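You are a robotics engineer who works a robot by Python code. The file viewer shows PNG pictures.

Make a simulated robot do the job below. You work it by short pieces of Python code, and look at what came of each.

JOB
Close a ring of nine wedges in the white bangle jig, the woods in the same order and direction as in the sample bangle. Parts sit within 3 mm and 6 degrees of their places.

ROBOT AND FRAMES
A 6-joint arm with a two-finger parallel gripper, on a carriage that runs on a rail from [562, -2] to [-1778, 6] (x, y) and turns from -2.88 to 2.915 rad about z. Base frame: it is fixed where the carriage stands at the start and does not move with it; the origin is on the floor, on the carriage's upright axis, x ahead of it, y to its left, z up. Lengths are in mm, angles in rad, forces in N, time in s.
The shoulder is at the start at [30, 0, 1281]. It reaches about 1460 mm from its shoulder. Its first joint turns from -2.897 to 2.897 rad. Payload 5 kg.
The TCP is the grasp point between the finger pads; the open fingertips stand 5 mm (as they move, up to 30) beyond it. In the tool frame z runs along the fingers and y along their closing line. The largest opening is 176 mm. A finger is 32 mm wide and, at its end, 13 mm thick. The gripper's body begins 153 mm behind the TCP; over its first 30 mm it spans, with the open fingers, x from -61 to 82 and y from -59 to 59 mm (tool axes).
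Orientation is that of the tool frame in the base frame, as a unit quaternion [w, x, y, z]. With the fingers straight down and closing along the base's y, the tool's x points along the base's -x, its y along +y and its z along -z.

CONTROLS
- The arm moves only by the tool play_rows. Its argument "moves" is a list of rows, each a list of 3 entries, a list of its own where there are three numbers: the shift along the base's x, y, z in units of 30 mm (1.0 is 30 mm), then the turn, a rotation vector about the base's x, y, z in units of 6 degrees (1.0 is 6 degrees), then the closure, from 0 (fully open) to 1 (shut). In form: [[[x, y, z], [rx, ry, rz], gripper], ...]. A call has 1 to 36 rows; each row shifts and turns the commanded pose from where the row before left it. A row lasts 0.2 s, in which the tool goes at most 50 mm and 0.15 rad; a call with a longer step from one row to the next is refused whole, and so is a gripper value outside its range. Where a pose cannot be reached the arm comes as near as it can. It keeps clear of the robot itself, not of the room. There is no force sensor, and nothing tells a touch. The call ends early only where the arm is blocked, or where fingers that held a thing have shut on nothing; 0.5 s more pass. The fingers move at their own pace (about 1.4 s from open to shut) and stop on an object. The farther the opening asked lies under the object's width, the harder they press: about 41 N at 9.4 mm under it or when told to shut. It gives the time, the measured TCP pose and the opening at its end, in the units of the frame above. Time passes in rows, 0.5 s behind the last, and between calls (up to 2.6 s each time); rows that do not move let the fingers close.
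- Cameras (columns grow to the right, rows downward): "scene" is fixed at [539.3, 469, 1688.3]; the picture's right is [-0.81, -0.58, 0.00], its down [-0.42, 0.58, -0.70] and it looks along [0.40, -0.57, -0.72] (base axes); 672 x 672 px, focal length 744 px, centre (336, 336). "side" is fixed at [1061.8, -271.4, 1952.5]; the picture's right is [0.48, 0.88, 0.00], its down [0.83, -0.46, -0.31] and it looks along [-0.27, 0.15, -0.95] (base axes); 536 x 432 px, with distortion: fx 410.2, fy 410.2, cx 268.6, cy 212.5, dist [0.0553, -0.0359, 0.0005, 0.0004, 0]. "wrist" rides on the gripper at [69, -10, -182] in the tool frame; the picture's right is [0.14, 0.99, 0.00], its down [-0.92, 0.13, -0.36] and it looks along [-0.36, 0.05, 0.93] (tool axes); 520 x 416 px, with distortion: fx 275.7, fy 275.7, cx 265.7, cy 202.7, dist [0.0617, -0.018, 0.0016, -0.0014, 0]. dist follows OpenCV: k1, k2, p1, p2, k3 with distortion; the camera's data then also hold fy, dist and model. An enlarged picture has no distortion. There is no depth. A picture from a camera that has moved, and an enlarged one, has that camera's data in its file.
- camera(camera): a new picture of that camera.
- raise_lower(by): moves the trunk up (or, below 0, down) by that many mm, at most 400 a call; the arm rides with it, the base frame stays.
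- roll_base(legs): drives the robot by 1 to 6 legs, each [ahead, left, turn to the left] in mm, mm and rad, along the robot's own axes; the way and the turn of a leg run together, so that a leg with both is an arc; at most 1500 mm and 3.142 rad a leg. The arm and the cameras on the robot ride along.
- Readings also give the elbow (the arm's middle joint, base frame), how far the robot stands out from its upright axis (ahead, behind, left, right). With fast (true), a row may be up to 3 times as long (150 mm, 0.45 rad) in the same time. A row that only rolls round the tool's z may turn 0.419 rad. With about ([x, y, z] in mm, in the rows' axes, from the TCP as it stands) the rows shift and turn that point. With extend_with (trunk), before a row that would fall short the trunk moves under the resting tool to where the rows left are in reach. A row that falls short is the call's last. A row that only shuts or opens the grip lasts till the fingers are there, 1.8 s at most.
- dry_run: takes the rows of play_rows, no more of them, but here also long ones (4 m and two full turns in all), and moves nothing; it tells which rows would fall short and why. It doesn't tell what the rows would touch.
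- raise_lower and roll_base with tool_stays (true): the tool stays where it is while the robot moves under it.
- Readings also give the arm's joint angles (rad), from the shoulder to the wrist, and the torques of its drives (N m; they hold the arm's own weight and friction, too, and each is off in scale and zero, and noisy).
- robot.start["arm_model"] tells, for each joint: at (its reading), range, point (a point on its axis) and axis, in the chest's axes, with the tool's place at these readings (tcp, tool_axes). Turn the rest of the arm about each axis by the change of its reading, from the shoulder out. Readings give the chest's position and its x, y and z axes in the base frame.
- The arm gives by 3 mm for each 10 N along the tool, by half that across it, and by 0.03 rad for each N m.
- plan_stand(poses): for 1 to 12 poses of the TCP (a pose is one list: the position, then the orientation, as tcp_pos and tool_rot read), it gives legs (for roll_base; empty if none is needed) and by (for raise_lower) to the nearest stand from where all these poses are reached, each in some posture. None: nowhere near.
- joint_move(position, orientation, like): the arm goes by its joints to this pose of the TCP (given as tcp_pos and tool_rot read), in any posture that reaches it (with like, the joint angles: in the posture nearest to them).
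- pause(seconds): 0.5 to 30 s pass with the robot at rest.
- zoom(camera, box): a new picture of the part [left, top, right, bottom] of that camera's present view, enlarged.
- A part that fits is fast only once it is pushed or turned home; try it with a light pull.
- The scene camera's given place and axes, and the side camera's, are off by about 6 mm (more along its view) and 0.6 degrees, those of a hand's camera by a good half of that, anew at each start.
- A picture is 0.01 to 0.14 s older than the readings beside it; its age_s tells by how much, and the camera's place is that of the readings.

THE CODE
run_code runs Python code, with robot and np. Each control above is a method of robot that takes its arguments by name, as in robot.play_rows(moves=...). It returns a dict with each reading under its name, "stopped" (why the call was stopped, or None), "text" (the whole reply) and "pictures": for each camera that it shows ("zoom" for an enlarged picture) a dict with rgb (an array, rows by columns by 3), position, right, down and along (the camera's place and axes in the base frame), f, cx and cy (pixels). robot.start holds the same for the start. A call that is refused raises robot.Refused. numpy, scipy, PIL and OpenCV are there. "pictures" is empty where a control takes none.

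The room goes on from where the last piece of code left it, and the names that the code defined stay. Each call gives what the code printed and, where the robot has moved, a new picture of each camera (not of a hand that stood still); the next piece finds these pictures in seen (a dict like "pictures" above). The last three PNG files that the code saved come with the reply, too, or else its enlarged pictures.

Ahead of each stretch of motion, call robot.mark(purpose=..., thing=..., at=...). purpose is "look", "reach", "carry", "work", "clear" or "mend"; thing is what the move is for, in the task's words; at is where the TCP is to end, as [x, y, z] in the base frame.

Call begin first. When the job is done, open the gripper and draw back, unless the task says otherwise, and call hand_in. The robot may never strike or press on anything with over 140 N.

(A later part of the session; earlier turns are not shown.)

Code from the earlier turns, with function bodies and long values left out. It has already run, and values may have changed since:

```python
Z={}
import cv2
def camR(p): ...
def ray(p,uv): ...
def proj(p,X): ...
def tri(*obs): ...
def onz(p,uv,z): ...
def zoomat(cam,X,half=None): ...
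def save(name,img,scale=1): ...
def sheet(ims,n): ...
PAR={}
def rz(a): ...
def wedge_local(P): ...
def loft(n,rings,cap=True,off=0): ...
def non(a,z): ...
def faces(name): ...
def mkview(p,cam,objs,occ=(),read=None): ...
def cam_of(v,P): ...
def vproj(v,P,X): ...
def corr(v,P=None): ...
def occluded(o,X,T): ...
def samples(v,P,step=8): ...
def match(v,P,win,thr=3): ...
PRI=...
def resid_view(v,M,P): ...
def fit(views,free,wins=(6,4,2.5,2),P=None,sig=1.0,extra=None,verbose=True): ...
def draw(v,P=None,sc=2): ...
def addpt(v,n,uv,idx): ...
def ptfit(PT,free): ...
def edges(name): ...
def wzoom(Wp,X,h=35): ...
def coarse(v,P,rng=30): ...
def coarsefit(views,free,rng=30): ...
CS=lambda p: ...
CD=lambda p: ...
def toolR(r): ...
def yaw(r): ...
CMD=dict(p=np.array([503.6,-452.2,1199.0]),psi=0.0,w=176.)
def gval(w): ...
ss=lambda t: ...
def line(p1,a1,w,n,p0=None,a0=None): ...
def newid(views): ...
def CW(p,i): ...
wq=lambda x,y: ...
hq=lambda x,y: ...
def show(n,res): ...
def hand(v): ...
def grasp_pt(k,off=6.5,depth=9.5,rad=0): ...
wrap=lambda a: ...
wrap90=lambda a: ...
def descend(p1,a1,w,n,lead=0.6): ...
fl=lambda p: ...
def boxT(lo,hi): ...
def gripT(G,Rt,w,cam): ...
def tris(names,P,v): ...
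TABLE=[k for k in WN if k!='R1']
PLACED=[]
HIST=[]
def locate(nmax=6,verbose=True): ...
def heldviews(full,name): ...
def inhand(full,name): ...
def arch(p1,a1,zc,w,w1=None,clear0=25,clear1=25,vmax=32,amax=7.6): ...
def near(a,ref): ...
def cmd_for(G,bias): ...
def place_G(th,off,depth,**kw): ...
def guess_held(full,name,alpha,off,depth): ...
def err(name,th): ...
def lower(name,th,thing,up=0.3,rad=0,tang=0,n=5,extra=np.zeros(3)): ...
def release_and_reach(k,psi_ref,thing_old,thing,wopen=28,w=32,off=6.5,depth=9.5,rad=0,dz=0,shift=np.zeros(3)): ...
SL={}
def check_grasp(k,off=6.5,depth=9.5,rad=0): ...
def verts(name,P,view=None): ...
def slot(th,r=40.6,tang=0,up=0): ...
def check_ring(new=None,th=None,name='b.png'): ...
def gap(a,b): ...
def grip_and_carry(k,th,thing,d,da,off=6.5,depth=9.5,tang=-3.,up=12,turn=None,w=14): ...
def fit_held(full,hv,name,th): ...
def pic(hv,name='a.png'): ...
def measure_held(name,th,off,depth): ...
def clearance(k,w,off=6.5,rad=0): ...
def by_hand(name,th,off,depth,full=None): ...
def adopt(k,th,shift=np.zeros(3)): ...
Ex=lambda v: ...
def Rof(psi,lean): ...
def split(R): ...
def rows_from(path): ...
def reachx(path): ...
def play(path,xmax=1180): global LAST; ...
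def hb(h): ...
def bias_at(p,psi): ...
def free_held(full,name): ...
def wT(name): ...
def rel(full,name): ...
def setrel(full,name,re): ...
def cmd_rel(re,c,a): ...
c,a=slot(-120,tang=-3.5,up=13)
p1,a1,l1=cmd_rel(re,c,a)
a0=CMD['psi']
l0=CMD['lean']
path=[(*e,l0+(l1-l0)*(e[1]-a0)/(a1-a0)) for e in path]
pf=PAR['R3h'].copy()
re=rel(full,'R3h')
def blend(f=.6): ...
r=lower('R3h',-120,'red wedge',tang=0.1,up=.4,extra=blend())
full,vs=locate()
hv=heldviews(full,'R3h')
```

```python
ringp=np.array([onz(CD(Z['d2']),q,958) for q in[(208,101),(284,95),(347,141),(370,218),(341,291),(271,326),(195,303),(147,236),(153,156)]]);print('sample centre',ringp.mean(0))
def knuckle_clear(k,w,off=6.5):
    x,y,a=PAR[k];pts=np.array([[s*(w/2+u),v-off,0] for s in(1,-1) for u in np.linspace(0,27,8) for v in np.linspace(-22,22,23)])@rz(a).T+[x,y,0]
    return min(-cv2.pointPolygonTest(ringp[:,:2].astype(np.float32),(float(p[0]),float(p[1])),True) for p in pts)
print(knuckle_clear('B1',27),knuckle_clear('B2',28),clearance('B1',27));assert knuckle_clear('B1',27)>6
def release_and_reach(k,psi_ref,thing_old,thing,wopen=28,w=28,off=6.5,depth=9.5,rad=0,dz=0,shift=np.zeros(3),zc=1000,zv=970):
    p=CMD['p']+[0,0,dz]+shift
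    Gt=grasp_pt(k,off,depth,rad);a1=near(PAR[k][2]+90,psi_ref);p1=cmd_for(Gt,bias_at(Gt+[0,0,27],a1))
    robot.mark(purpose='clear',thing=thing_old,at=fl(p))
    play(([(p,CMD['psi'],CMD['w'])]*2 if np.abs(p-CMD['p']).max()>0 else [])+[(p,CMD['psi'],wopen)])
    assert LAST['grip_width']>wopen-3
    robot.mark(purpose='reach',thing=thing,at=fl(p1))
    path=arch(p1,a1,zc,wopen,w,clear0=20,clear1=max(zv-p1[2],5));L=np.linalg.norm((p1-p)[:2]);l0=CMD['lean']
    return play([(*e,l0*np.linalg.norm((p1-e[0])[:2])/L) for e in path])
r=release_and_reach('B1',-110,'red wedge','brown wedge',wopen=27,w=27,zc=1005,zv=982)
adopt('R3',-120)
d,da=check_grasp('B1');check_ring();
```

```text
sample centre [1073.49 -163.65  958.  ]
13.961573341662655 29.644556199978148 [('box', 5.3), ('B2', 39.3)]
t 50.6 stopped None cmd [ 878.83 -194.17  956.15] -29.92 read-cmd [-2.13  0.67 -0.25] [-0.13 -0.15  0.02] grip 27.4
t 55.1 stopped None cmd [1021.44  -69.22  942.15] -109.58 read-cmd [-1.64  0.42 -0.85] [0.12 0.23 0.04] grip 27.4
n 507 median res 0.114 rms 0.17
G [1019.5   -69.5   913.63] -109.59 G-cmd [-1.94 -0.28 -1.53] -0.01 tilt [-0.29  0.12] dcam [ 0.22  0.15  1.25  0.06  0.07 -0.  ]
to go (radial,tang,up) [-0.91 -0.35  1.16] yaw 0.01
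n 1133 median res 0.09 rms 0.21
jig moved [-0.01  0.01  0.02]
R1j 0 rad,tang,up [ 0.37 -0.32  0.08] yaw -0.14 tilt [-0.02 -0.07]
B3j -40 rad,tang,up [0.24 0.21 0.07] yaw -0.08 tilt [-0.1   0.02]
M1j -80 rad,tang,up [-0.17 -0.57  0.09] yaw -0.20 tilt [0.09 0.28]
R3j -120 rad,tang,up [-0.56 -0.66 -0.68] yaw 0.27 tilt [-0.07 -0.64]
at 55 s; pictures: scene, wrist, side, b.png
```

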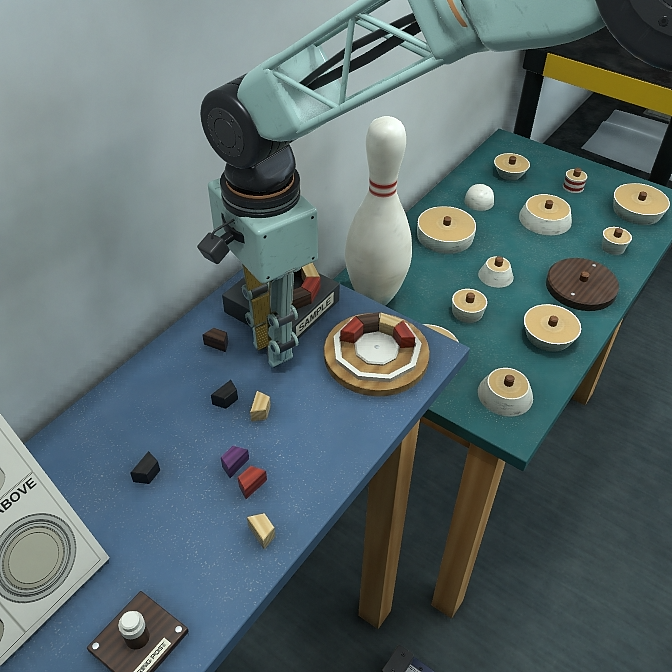

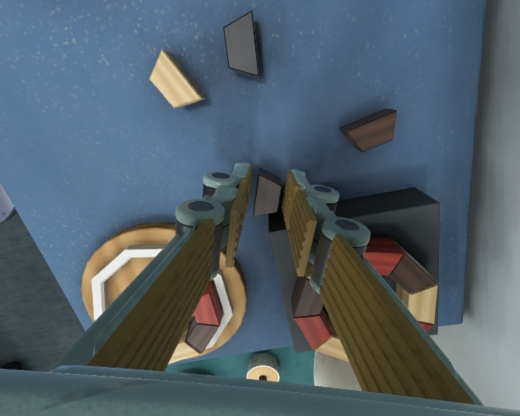

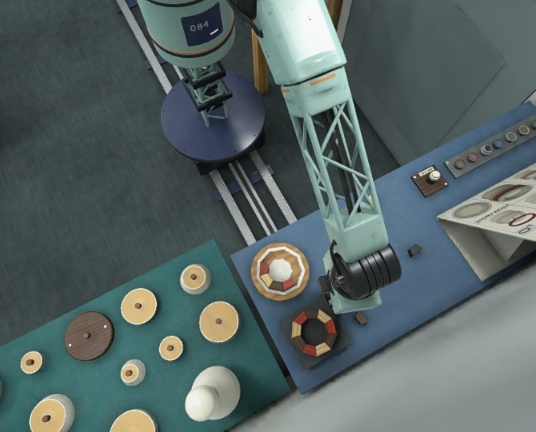

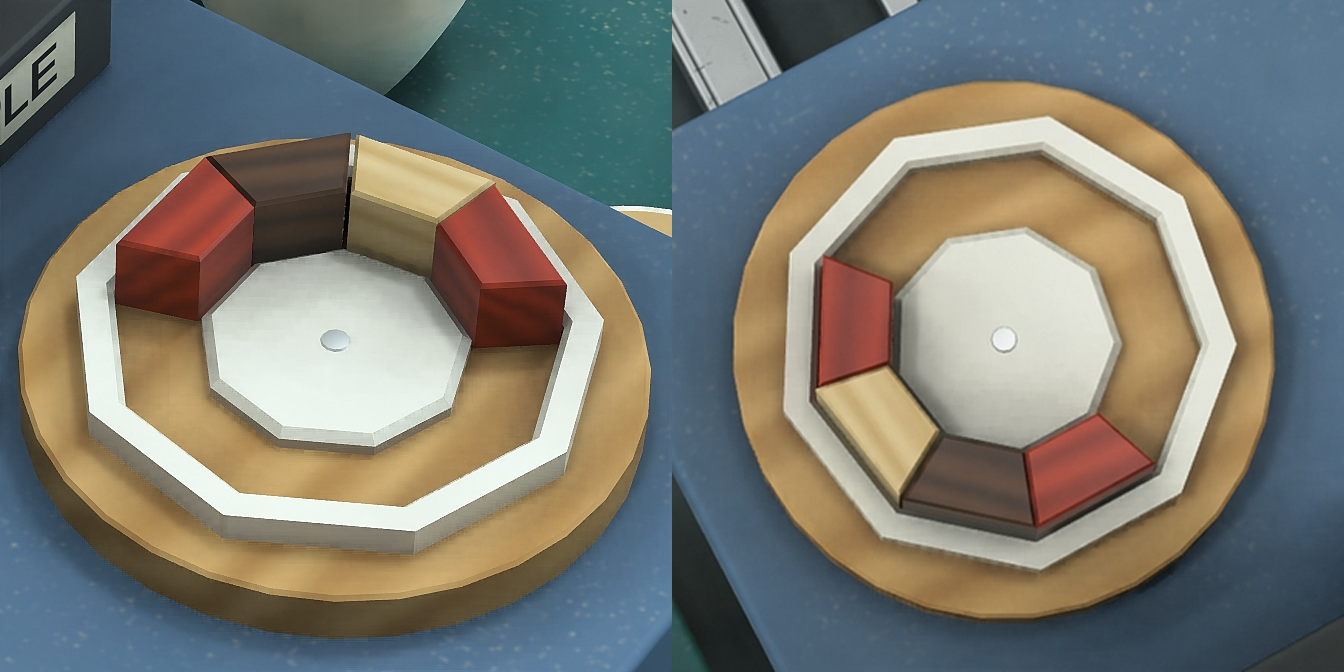

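```python
def score(vs,P,name):
    s=0
    for v in vs:
        u=dict(v);u['objs']=[name];u['occ']=list(set(v['objs']+v['occ']))
        M=match(u,P,2)
        for m in M:
            w=m['w'];r=resid_view(u,[m],P)/w;s+=(np.sqrt(w)*np.exp(-.5*(r/.35)**2)).sum()
    return s
def multistart(vs,name):
    best=None;p0=PAR[name].copy();us=[]
    for v in vs:
        u=dict(v);u['objs']=[name];u['occ']=list(set(v['objs']+v['occ']));us.append(u)
    for dx in(-.7,0,.7):
        for dy in(-.7,0,.7):
            PAR[name]=p0.copy();PAR[name][:2]+=[dx,dy];fit(us,[name],wins=(3,2,2),verbose=False);s=score(us,PAR,name)
            if best is None or s>best[0]:best=(s,PAR[name].copy())
    PAR[name]=best[1]
def check_ring(name='b.png',last=2):
    vs=[mkview(zoomat('scene',[913,-156,918]),'scene',PLACED+['jig']),mkview(zoomat('side',[913,-156,918]),'side',PLACED+['jig'])]
    for v in vs: v.update(hv=HIST[-1]['full'],gw=LAST['grip_width'])
    for k in PLACED[-last:]: multistart(vs,k)
    fit(vs,PLACED,wins=(3,2),verbose=False)
    Q={k:v.copy() for k,v in PAR.items()}
    for k in PLACED: Q[k]=np.r_[Q[k],slot(0)[0][2],0,0]
    fit(vs,PLACED+['jig'],P=Q,wins=(3,2));print('jig moved',Q['jig']-PAR['jig'])
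    for i,k in enumerate(PLACED):
        c,a=slot(SL[k]);d=rz(a).T@(np.r_[PAR[k][:2],Q[k][3]]-c);print(k,SL[k],'rad,tang,up',d,'yaw %.2f'%wrap(PAR[k][2]-a),'tilt',Q[k][4:],'gap',gap(PLACED[i-1],k) if i or len(PLACED)==9 else '')
    save(name,np.hstack([vs[0]['rgb'],cv2.resize(vs[1]['rgb'],(830,672),interpolation=cv2.INTER_CUBIC)[:,80:752]]));return vs
check_ring('x.jpg')
def measure_held(name,th,off,depth):
    full,vs=locate();guess_held(full,name,th,off,depth);PRI[name]=(PRI[name][0],np.array([.5,.5,.3,.2,.3,.3]));hv=heldviews(full,name)
    fit_held(full,hv,name,th);return full,vs,hv
def grip_and_carry(k,th,thing,d,da,move,off=6.5,depth=9.5,tang=-3.,up=12,w=14):
    p=CMD['p']+d*move;a=CMD['psi']+da*move
    if not move: l=rz(PAR[k][2]).T@d;off+=l[1];depth+=l[2]
    robot.mark(purpose='reach',thing=thing,at=fl(p))
    play([(p,a,CMD['w']),(p,a,w)] if move else [(p,a,w)])
    assert 17<LAST['grip_width']<21.5
    TABLE.remove(k)
    full,_=locate(verbose=False);ih=inhand(full,k)[0];off=-ih[0];depth=-ih[2]+.1;print('held at',ih)
    Gt,al=place_G(th,off,depth,up=up,tang=tang);a1=a+wrap(al-PAR[k][2]);a1=near(al+90,a1);p1=cmd_for(Gt,bias_at(Gt+[0,0,27],a1))
    robot.mark(purpose='carry',thing=thing,at=fl(p1-[0,0,up]))
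    play(arch(p1,a1,p[2]+58,w,clear0=24 if k!='B1' else 38,clear1=max(27-up,5)))
    return measure_held(k+'h',th,off,depth)
full,vs,hv=grip_and_carry('B1',-160,'brown wedge',d,da,True,tang=-3.2)
```

```text
n 1134 median res 0.086 rms 0.171
jig moved [-0.01  0.01  0.02]
R1j 0 rad,tang,up [ 0.37 -0.32  0.08] yaw -0.14 tilt [-0.02 -0.07] gap 
B3j -40 rad,tang,up [0.24 0.21 0.07] yaw -0.07 tilt [-0.1   0.02] gap [0.14 0.15]
M1j -80 rad,tang,up [-0.17 -0.57  0.08] yaw -0.17 tilt [0.07 0.29] gap [1.23 1.18]
R3j -120 rad,tang,up [-0.58 -0.66  0.1 ] yaw 0.34 tilt [ 0.12 -0.07] gap [0.14 0.31]
t 56.0 stopped None cmd [1022.41  -69.2   943.31] -109.57 read-cmd [-0.31  0.2  -0.41] [0.03 0.16 0.03] grip 19.0
held at [-6.4  -0.72 -9.4 ]
t 59.0 stopped None cmd [ 865.59 -163.19  968.78] -70.33 read-cmd [-0.99 -0.01 -0.48] [-0.03  0.16 -0.13] grip 19.0
n 615 median res 0.084 rms 0.139
G [ 864.33 -162.48  941.75] -70.51 G-cmd [-1.27  0.72 -0.03] -0.18 tilt [-0.21 -0.13] dcam [ 0.57 -0.01 -0.25 -0.02  0.06  0.  ]
n 123 median res 0.228 rms 0.309
sd [0.07 0.06 0.1  0.11 0.14 0.17] inhand (array([-6.3 , -0.04, -9.82]), np.float64(-0.04886472171864398))
B1h vs slot: radial -0.30 tang(ccw) -4.14 up 13.29 yaw -0.23 tilt [-0.06 -0.21]
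gap [3.55 3.33]
at 59 s; pictures: scene, wrist, side, a.png
```

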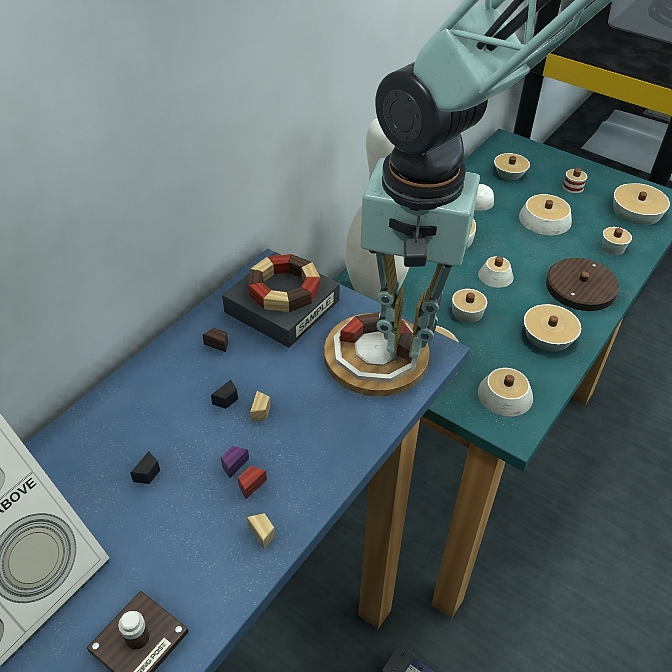

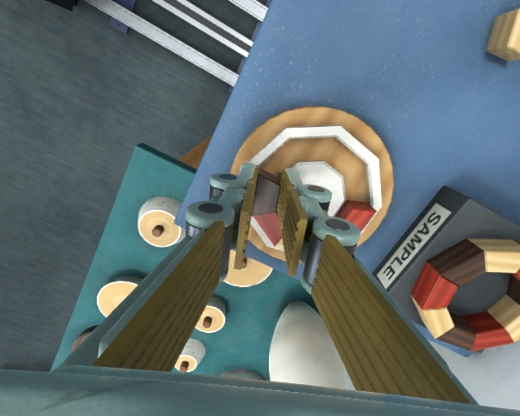

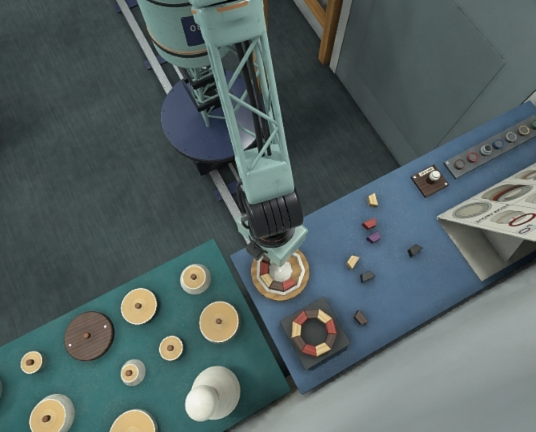

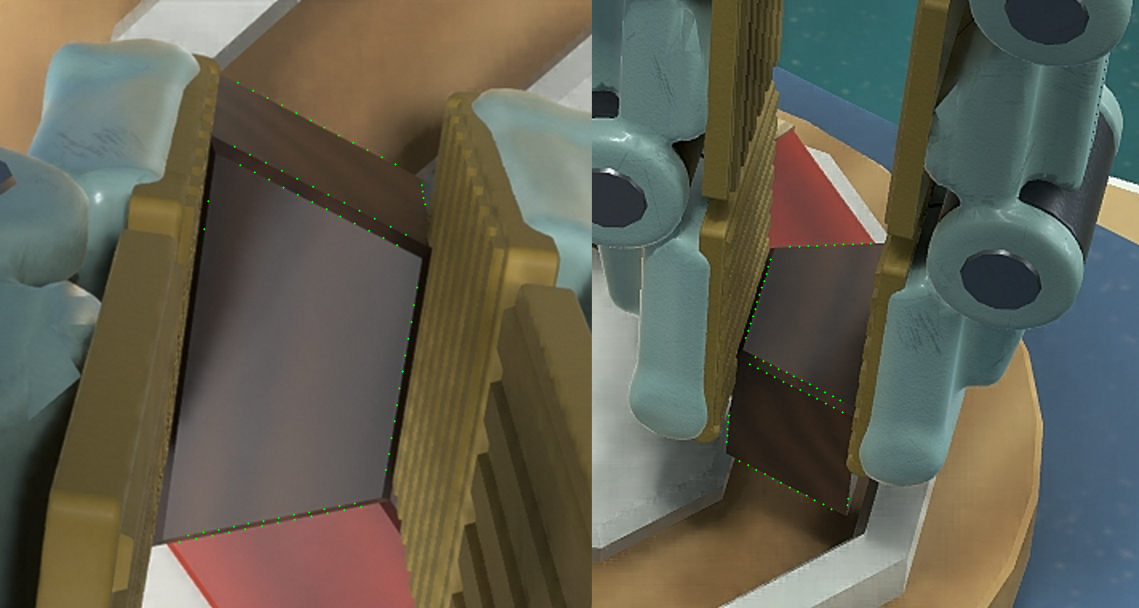

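```python
def lower_check(k,th,thing,**kw):
    full=HIST[-1]['full'];re=rel(full,k+'h')
    r=lower(k+'h',th,thing,extra=blend(),**kw);print(r['joint torques'])
    full,vs=locate();setrel(full,k+'h',re);err(k+'h',th);print('gap',gap(PLACED[-1],k+'h'));hv=heldviews(full,k+'h');pic(hv)
lower_check('B1',-160,'brown wedge',tang=.2,up=.3)
```

```text
blend [0.04 0.36 0.4 ]
t 60.3 stopped None cmd [ 866.82 -167.02  956.2 ] -70.1 read-cmd [-0.32  1.22 -0.8 ] [-0.19  0.13  0.21] grip 19.0
[0.77, -71.69, 0.15, -13.25, -0.74, -0.27, 0.26]
n 544 median res 0.146 rms 0.409
G [ 865.32 -166.7   928.47] -70.08 G-cmd [-1.5   0.32 -0.72] 0.02 tilt [0.19 0.05] dcam [-0.16 -1.05  2.05  0.15 -0.23 -0.26]
B1h vs slot: radial 0.06 tang(ccw) 0.17 up 0.00 yaw 0.20 tilt [-0.09  0.22]
gap [-0.48 -0.54]
at 60 s; pictures: scene, wrist, side, a.png
```

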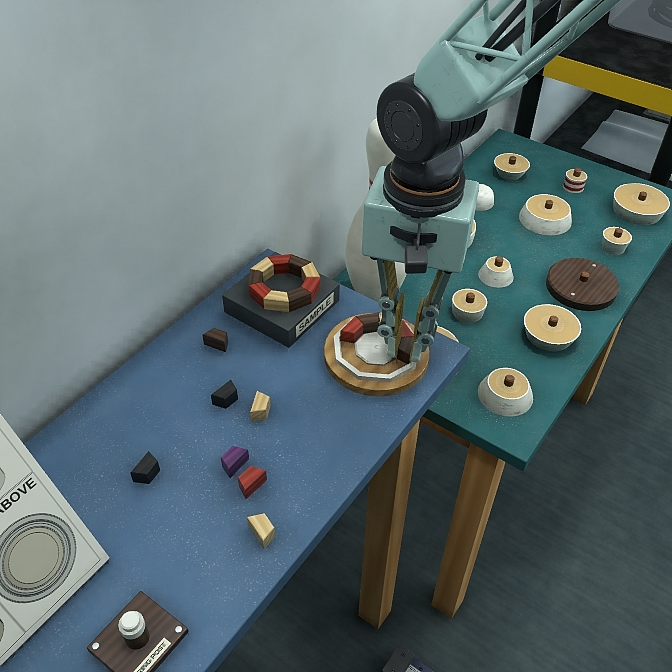

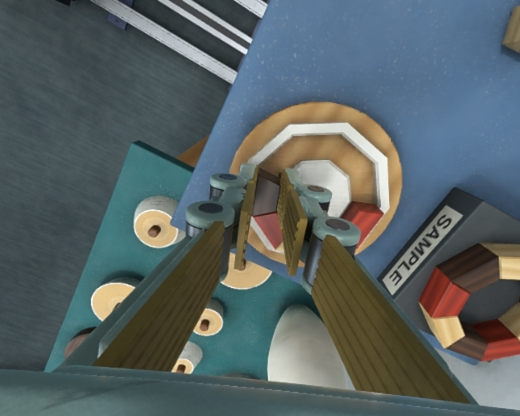

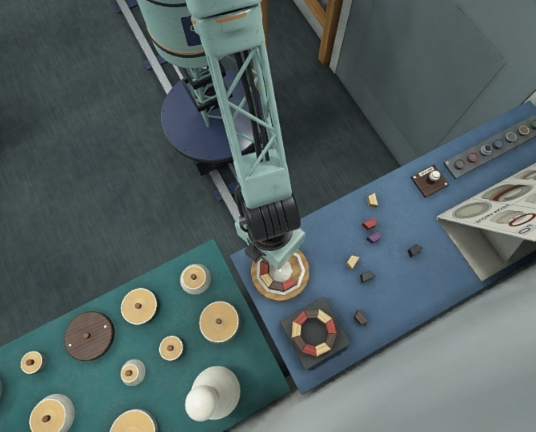

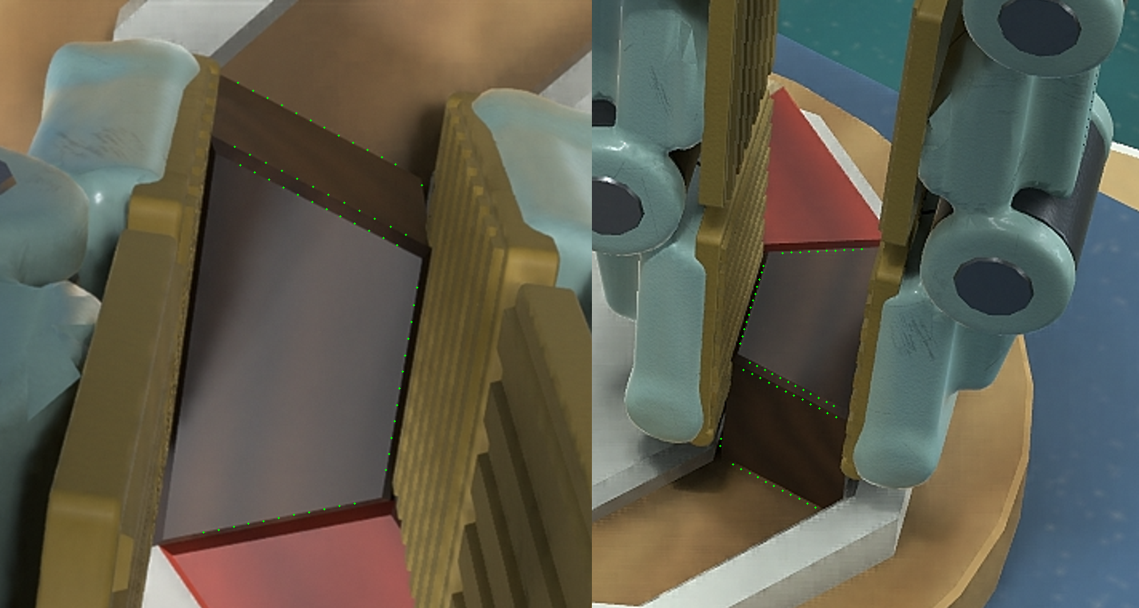

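```python
r=release_and_reach('M3',-20,'brown wedge','pale wedge',wopen=28,w=28)
adopt('B1',-160)
d,da=check_grasp('M3');check_ring(last=3);
```

```text
t 61.1 stopped None cmd [ 866.82 -167.02  956.2 ] -70.1 read-cmd [-0.42  1.12 -1.  ] [-0.19  0.13  0.21] grip 28.2
t 65.4 stopped None cmd [864.63 148.16 942.35] -19.54 read-cmd [-1.03  0.84 -0.25] [-0.25 -0.07 -0.04] grip 28.2
n 115 median res 0.119 rms 0.181
G [863.73 148.43 915.01] -19.61 G-cmd [-0.89  0.26 -0.33] -0.07 tilt [ 0.26 -0.19] dcam [-0.21  0.76  1.21  0.08 -0.05  0.03]
to go (radial,tang,up) [ 0.49 -0.09 -0.23] yaw 0.07
n 1205 median res 0.075 rms 0.168
jig moved [-0.    0.01  0.02]
R1j 0 rad,tang,up [ 0.37 -0.28  0.05] yaw -0.14 tilt [0.05 0.05] gap 
B3j -40 rad,tang,up [0.26 0.21 0.06] yaw -0.12 tilt [-0.12  0.05] gap [0.18 0.17]
M1j -80 rad,tang,up [ 0.06 -0.29  0.04] yaw -0.18 tilt [ 0.13 -0.06] gap [1.04 1.  ]
R3j -120 rad,tang,up [-0.17  0.09  0.12] yaw -0.09 tilt [-0.13  0.06] gap [0.02 0.04]
B1j -160 rad,tang,up [0.18 0.52 0.02] yaw 0.33 tilt [-0.02  0.07] gap [-0.07  0.06]
at 65 s; pictures: scene, wrist, side, b.png
```

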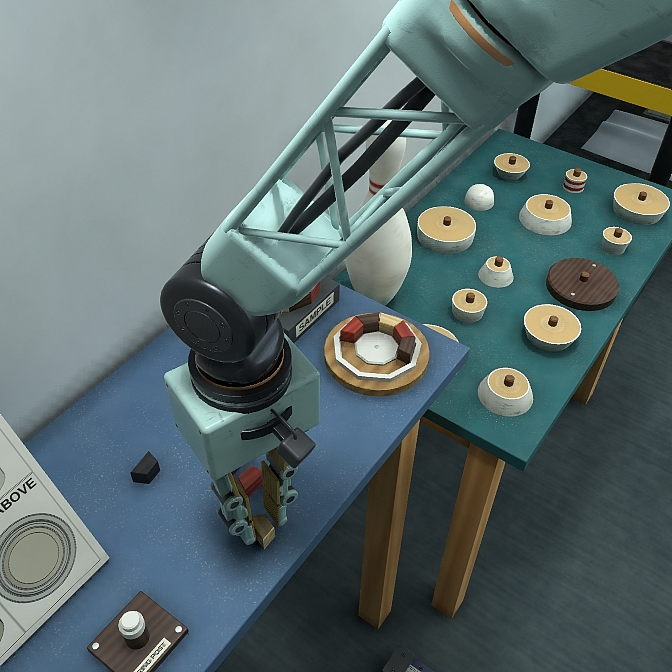

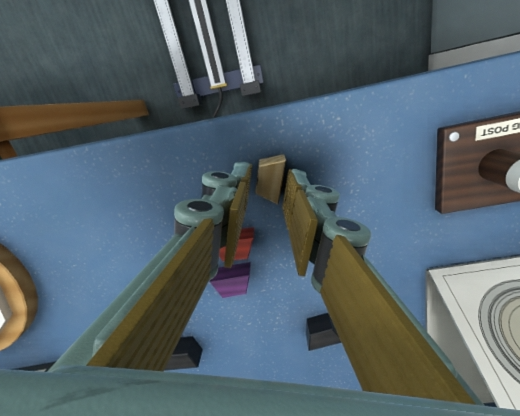

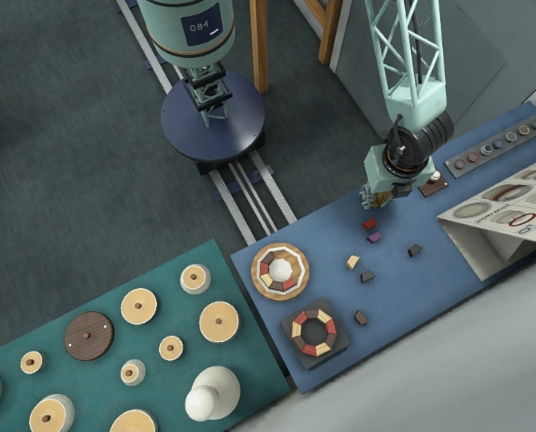

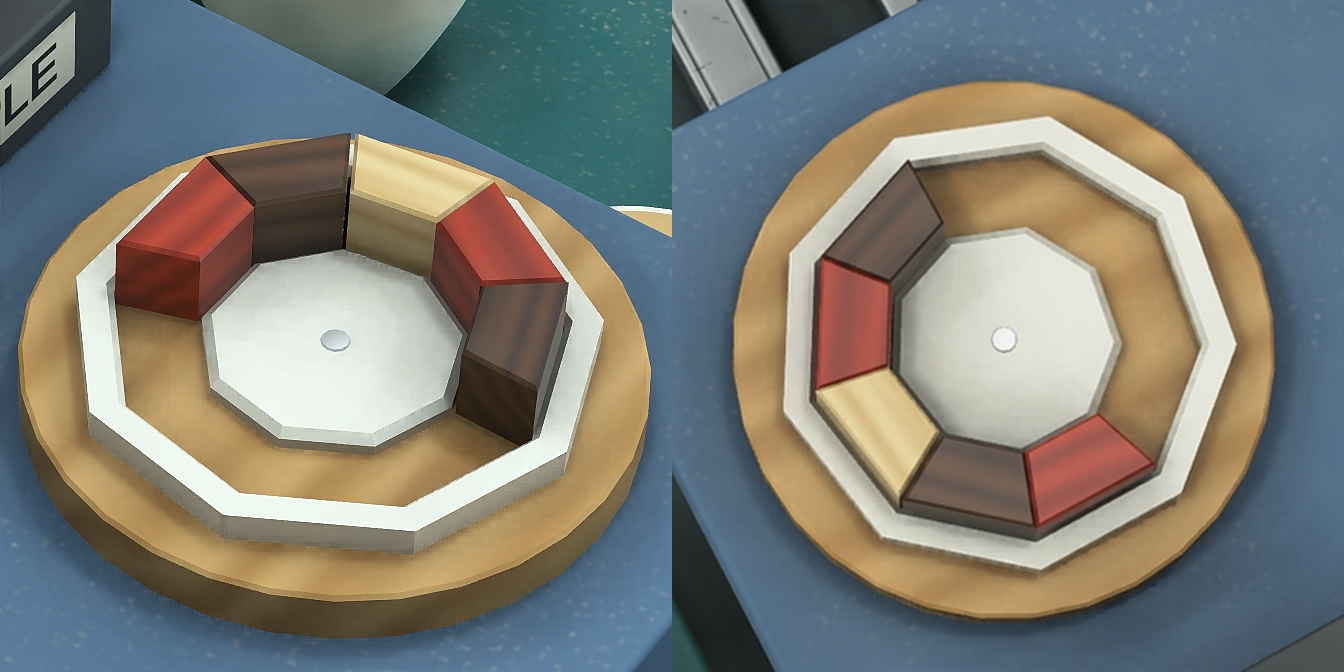

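```python
def grip_and_carry(k,th,thing,d,da,move,tang=-3.,up=12,w=14,lift=58,c0=24,c1=None):
    p=CMD['p']+d*move;a=CMD['psi']+da*move
    robot.mark(purpose='reach',thing=thing,at=fl(p))
    play([(p,a,CMD['w']),(p,a,w)] if move else [(p,a,w)])
    assert 17<LAST['grip_width']<21.5
    TABLE.remove(k)
    full,_=locate(verbose=False);G=hand(full)[0];l=rz(PAR[k][2]).T@(verts(k,PAR)[8:].mean(0)-G);off=l[1];depth=l[2]+.2;print('held at',l)
    Gt,al=place_G(th,off,depth,up=up,tang=tang);a1=a+wrap(al-PAR[k][2]);a1=near(al+90,a1);p1=cmd_for(Gt,bias_at(Gt+[0,0,27],a1))
    assert 4.5<off<8.5 and 8<depth<11.5
    robot.mark(purpose='carry',thing=thing,at=fl(p1-[0,0,up]))
    play(arch(p1,a1,p[2]+lift,w,clear0=c0,clear1=c1 or max(27-up,5)))
    return measure_held(k+'h',th,off,depth)
full,vs,hv=grip_and_carry('M3',160,'pale wedge',d,da,False,tang=-2.2)
```

```text
t 65.9 stopped None cmd [864.63 148.16 942.35] -19.54 read-cmd [-1.03  0.84 -0.15] [-0.25 -0.07 -0.04] grip 19.3
Traceback (most recent call last):
  File "code34", line 14, in <module>
    full,vs,hv=grip_and_carry('M3',160,'pale wedge',d,da,False,tang=-2.2)
               ~~~~~~~~~~~~~~^^^^^^^^^^^^^^^^^^^^^^^^^^^^^^^^^^^^^^^^^^^^
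  File "code34", line 8, in grip_and_carry
    full,_=locate(verbose=False);G=hand(full)[0];l=rz(PAR[k][2]).T@(verts(k,PAR)[8:].mean(0)-G);off=l[1];depth=l[2]+.2;print('held at',l)
           ~~~~~~^^^^^^^^^^^^^^^
  File "code13", line 39, in locate
    sd=fit(vs,[i],wins=(6,4,2.5,2),verbose=verbose);PRI[i]=sv
  File "code6", line 143, in fit
    r=np.concatenate(allr);sd=np.sqrt(np.diag(np.linalg.inv(H)))
ValueError: need at least one array to concatenate
at 66 s; pictures: scene, wrist, side
```

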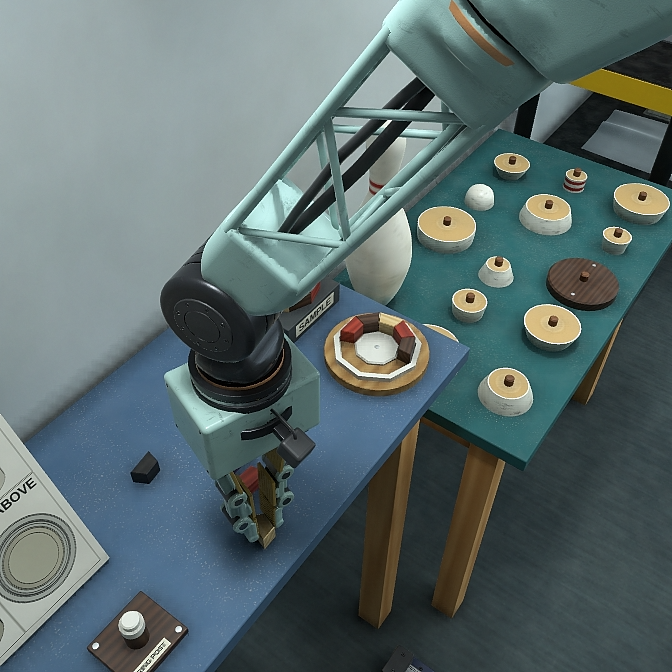

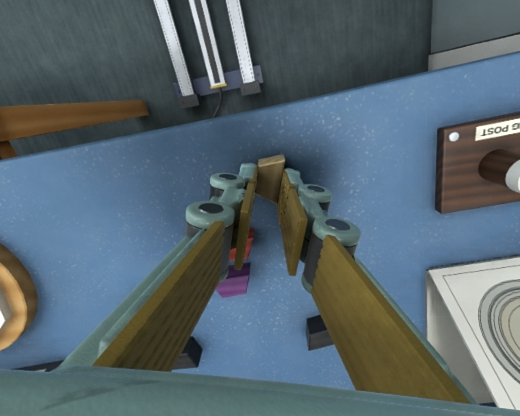

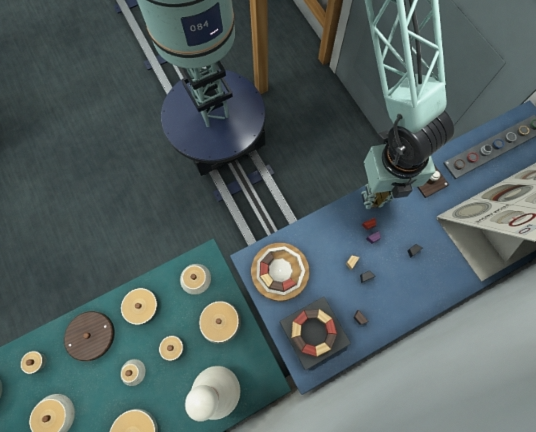

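```python
def carry(k,th,thing,tang=-3.,up=12,lift=58,c0=24,c1=None,chk=True):
    G=HIST[-1]['G'];l=rz(PAR[k][2]).T@(verts(k,PAR)[8:].mean(0)-G);off=l[1];depth=l[2]+.1;print('held at',l)
    Gt,al=place_G(th,off,depth,up=up,tang=tang);a1=near(al+90,CMD['psi']+wrap(al-PAR[k][2]));p1=cmd_for(Gt,bias_at(Gt+[0,0,27],a1))
    if chk: assert 5.3<off<8.5 and 8<depth<11.5
    robot.mark(purpose='carry',thing=thing,at=fl(p1-[0,0,up]))
    play(arch(p1,a1,CMD['p'][2]+lift,CMD['w'],clear0=c0,clear1=c1 or max(27-up,5)))
    return measure_held(k+'h',th,off,depth)
def grip(k,thing,d,da,move,w=14):
    p=CMD['p']+d*move;a=CMD['psi']+da*move
    robot.mark(purpose='reach',thing=thing,at=fl(p))
    play([(p,a,CMD['w']),(p,a,w)] if move else [(p,a,w)])
    assert 17<LAST['grip_width']<21.5
    TABLE.remove(k)
    if move: locate()
full,vs,hv=carry('M3',160,'pale wedge',tang=-2.2)
```

```text
held at [0.49 6.41 9.27]
t 70.6 stopped None cmd [ 872.68 -137.1   968.56] 69.67 read-cmd [-0.58  1.4   0.14] [-0.25 -0.04 -0.29] grip 19.3
n 1144 median res 0.098 rms 0.183
G [ 871.28 -136.65  941.42] 69.37 G-cmd [-1.41  0.45 -0.14] -0.3 tilt [ 0.01 -0.16] dcam [ 1.39 -1.2  -0.04 -0.   -0.06 -0.05]
n 93 median res 0.156 rms 0.261
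sd [0.06 0.07 0.09 0.15 0.17 0.17] inhand (array([ 6.3 ,  0.03, -9.27]), np.float64(-0.009477158254810547))
M3h vs slot: radial -0.66 tang(ccw) -2.38 up 12.41 yaw -0.31 tilt [0.27 0.19]
gap [3.16 2.92]
at 71 s; pictures: scene, wrist, side, a.png
```

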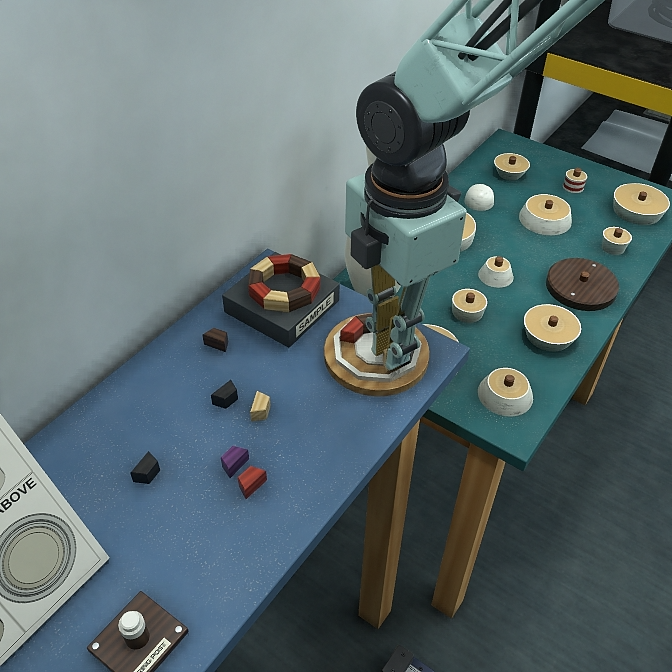

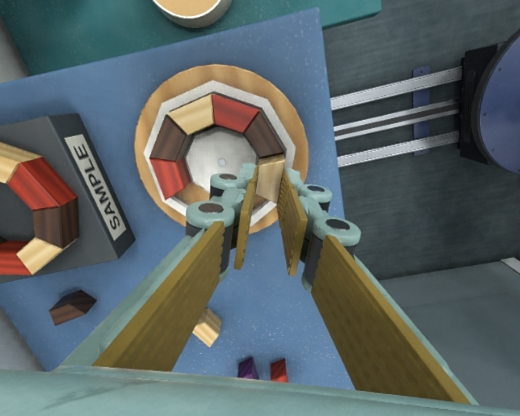

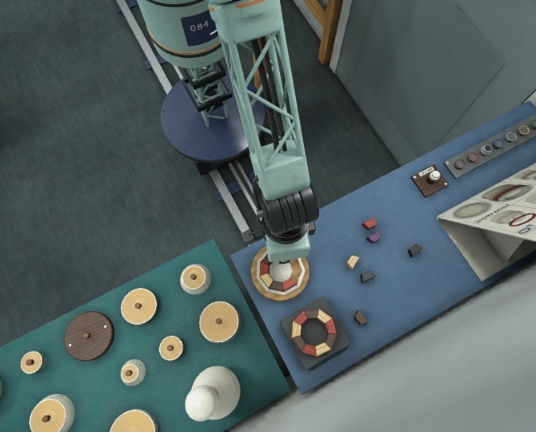

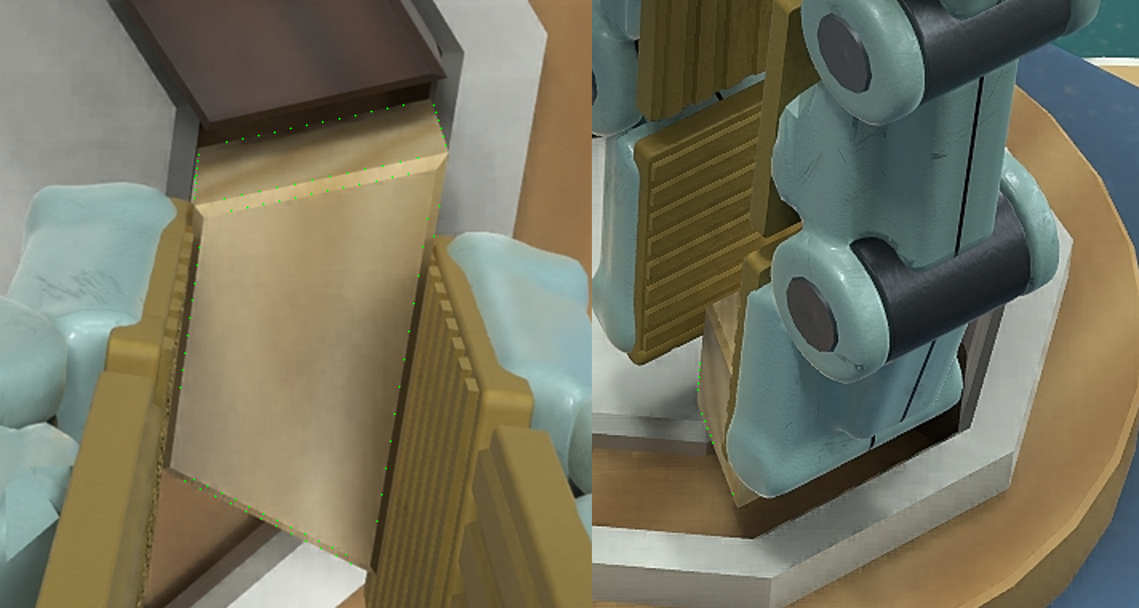

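```python
lower_check('M3',160,'pale wedge',tang=.4,up=.3)
for w,rad in((28,0),(28,2.5),(28,3),(28,3.5)): print(w,rad,clearance('R2',w,rad=rad),'inner pad gap',w/2-9.54-rad)
```

```text
blend [ 0.23 -0.03  0.26]
t 71.9 stopped None cmd [ 871.32 -139.51  956.7 ] 69.98 read-cmd [-0.02  0.71 -0.3 ] [-0.16  0.03 -0.09] grip 19.3
[0.05, -72.86, -0.16, -12.77, -0.56, -0.11, 0.36]
n 1021 median res 0.096 rms 0.184
G [ 870.18 -139.13  929.85] 69.87 G-cmd [-1.14  0.38  0.15] -0.12 tilt [ 0.03 -0.18] dcam [-0.37 -1.62  0.92  0.07 -0.03  0.05]
M3h vs slot: radial -0.56 tang(ccw) 0.33 up 0.85 yaw 0.19 tilt [0.28 0.22]
gap [0.53 0.46]
28 0 [('P', -0.8), ('M2', 72.2)] inner pad gap 4.460000000000001
28 2.5 [('P', 1.6), ('M2', 73.7)] inner pad gap 1.9600000000000009
28 3 [('P', 2.1), ('M2', 74.0)] inner pad gap 1.4600000000000009
28 3.5 [('P', 2.6), ('M2', 74.3)] inner pad gap 0.9600000000000009
at 72 s; pictures: scene, wrist, side, a.png
```

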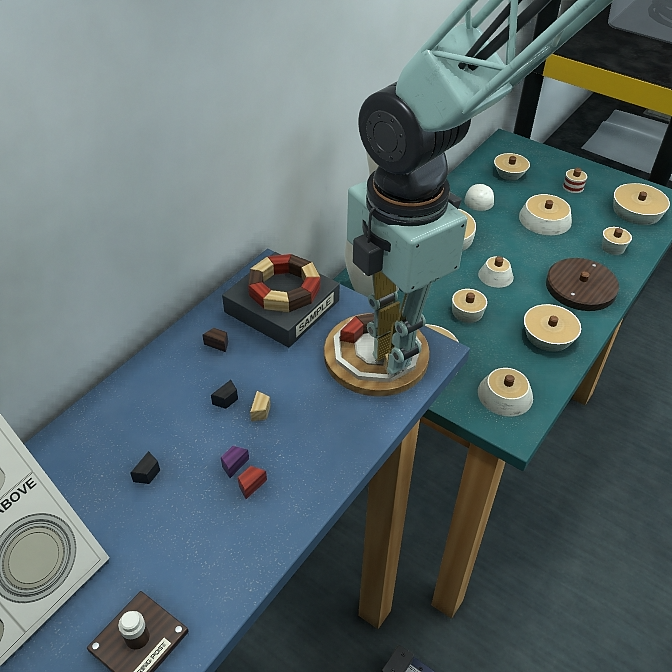

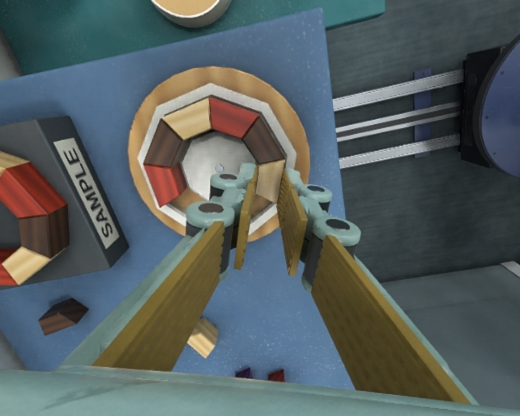

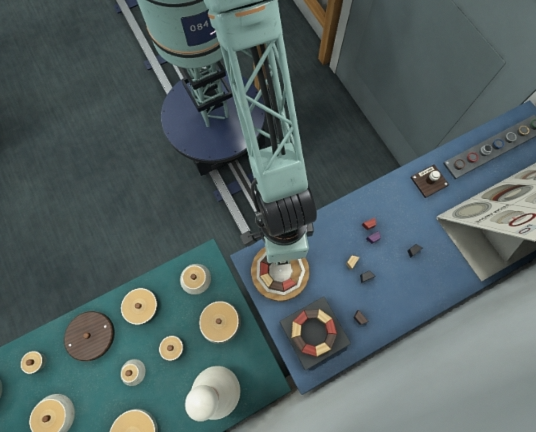

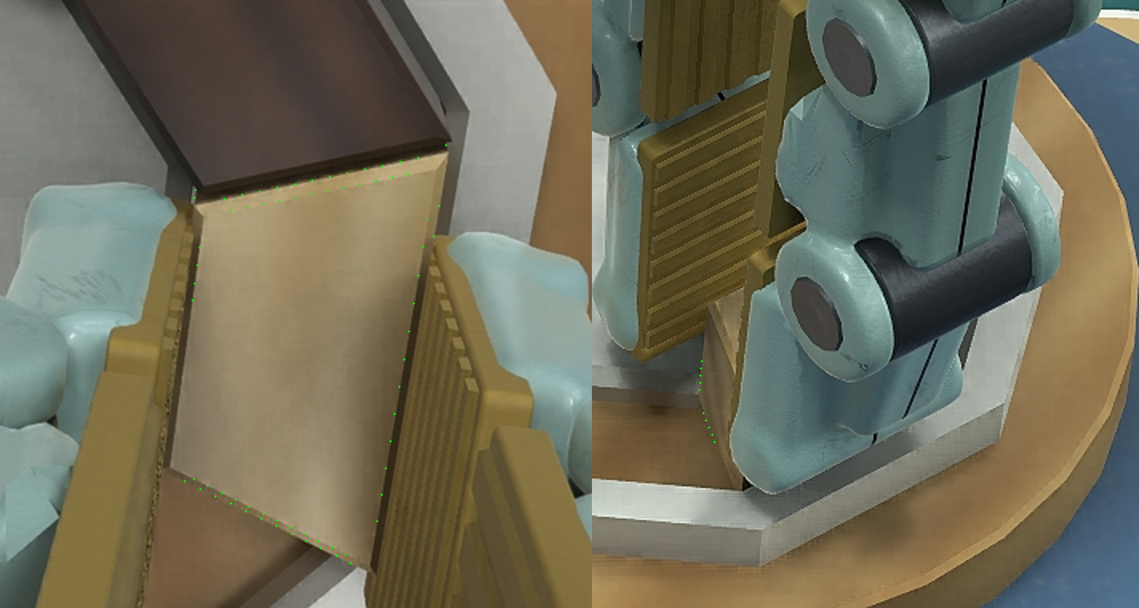

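```python
r=release_and_reach('R2',85,'pale wedge','red wedge',wopen=28,w=24,depth=-6,rad=.6)
adopt('M3',160)
d,da=check_grasp('R2',rad=.6);check_ring(last=2);
gw=LAST['grip_width']
for rad in(0,.5,1): print(rad,clearance('R2',gw,rad=rad),'inner pad gap',gw/2-9.54-rad)
```

```text
t 72.4 stopped None cmd [ 871.32 -139.51  956.7 ] 69.98 read-cmd [-0.12  0.71 -0.2 ] [-0.16  0.03 -0.09] grip 28.5
t 76.0 stopped None cmd [912.05 115.68 957.59] 84.75 read-cmd [-1.05  1.12 -1.49] [ 0.08 -0.08 -0.02] grip 24.5
n 502 median res 0.117 rms 0.179
G [911.04 116.16 929.68] 84.69 G-cmd [-1.01  0.48 -0.91] -0.06 tilt [ 0.07 -0.02] dcam [-0.04  0.08  0.88  0.03  0.08  0.03]
to go (radial,tang,up) [  0.07   0.09 -14.89] yaw 0.06
n 1351 median res 0.076 rms 0.168
jig moved [-0.    0.    0.02]
R1j 0 rad,tang,up [ 0.38 -0.31  0.05] yaw -0.12 tilt [-0.02 -0.03] gap 
B3j -40 rad,tang,up [0.25 0.21 0.05] yaw -0.13 tilt [-0.12  0.04] gap [0.17 0.15]
M1j -80 rad,tang,up [ 0.06 -0.29  0.03] yaw -0.17 tilt [ 0.12 -0.07] gap [1.03 1.  ]
R3j -120 rad,tang,up [-0.17  0.09  0.12] yaw -0.10 tilt [-0.12  0.06] gap [0.03 0.04]
B1j -160 rad,tang,up [0.18 0.51 0.02] yaw 0.33 tilt [-0.08  0.06] gap [-0.07  0.07]
M3j 160 rad,tang,up [-0.52  0.37  0.05] yaw 0.02 tilt [ 0.02 -0.03] gap [0.54 0.41]
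0 [('P', 0.9), ('M2', 73.3)] inner pad gap 2.710000000000001
0.5 [('P', 1.4), ('M2', 73.6)] inner pad gap 2.210000000000001
1 [('P', 1.9), ('M2', 73.9)] inner pad gap 1.7100000000000009
at 76 s; pictures: scene, wrist, side, b.png
```

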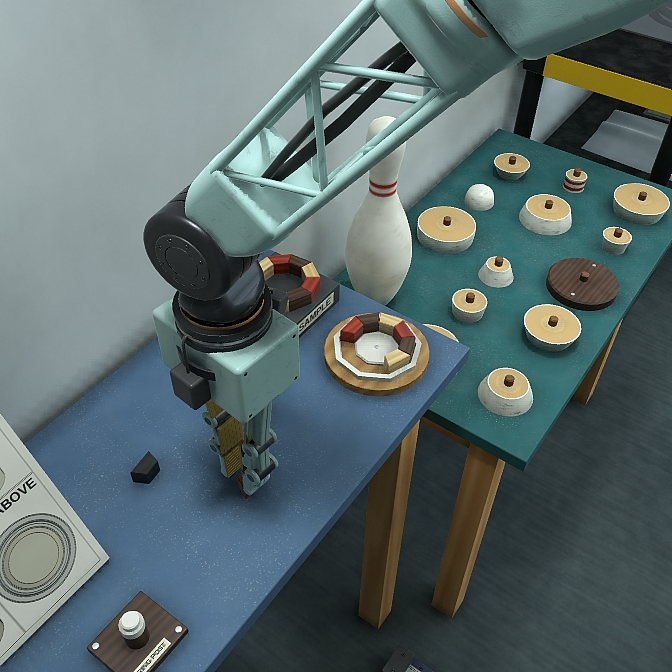

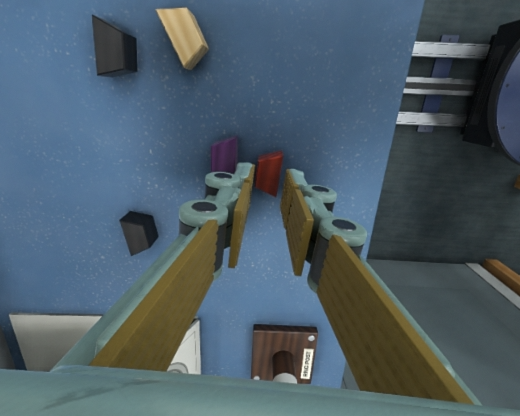

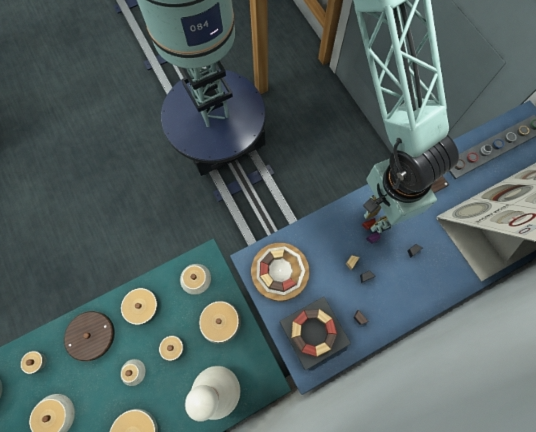

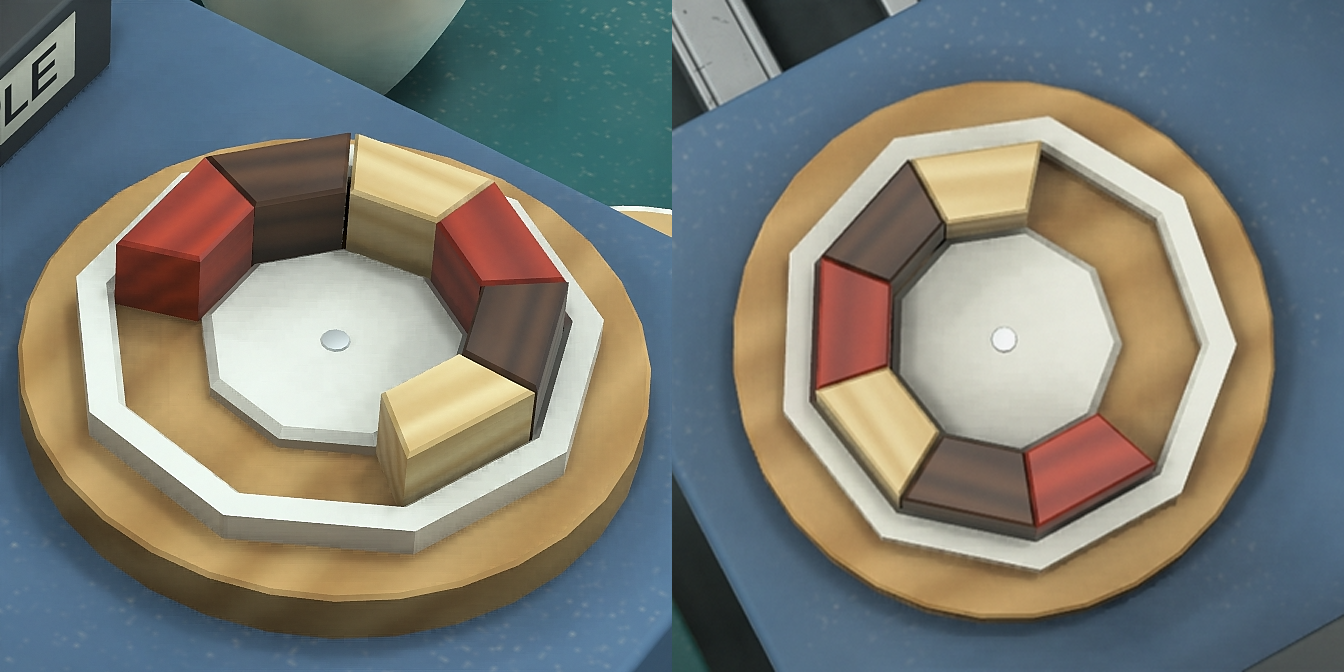

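```python
p1=CMD['p']+d+[0,0,.2];a1=CMD['psi']+da
robot.mark(purpose='reach',thing='red wedge',at=fl(p1))
play(descend(p1,a1,24,4))
d,da=check_grasp('R2',rad=.6);assert np.abs(d).max()<1.3
grip('R2','red wedge',d,da,False)
full,vs,hv=carry('R2',120,'red wedge',tang=-2.2)
```

```text
t 77.2 stopped None cmd [911.97 115.6  942.9 ] 84.81 read-cmd [-0.37  1.1  -0.1 ] [-0.01 -0.16 -0.08] grip 24.5
n 511 median res 0.116 rms 0.185
G [911.13 116.21 915.83] 84.68 G-cmd [-0.84  0.61 -0.07] -0.14 tilt [0.14 0.03] dcam [-0.62 -0.35  0.18  0.13  0.04  0.01]
to go (radial,tang,up) [ 0.16  0.14 -1.04] yaw 0.07
t 78.0 stopped None cmd [911.97 115.6  942.9 ] 84.81 read-cmd [-0.37  1.1  -0.2 ] [-0.01 -0.16 -0.08] grip 19.3
held at [-0.44  6.64  8.46]
t 81.5 stopped None cmd [ 894.61 -119.57  969.23] 29.67 read-cmd [-0.91  0.17  0.57] [-0.3  -0.2  -0.01] grip 19.3
n 1069 median res 0.104 rms 0.202
G [ 893.66 -119.2   942.37] 29.64 G-cmd [-0.95  0.36  0.14] -0.03 tilt [ 0.16 -0.36] dcam [ 0.99 -1.55  1.03  0.12  0.02  0.09]
n 96 median res 0.222 rms 0.3
sd [0.06 0.06 0.09 0.15 0.14 0.17] inhand (array([ 6.58,  0.01, -8.5 ]), np.float64(-0.021690481225618896))
R2h vs slot: radial -0.31 tang(ccw) -2.53 up 12.59 yaw -0.06 tilt [0.03 0.23]
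gap [2.9  2.86]
at 81 s; pictures: scene, wrist, side, a.png
```

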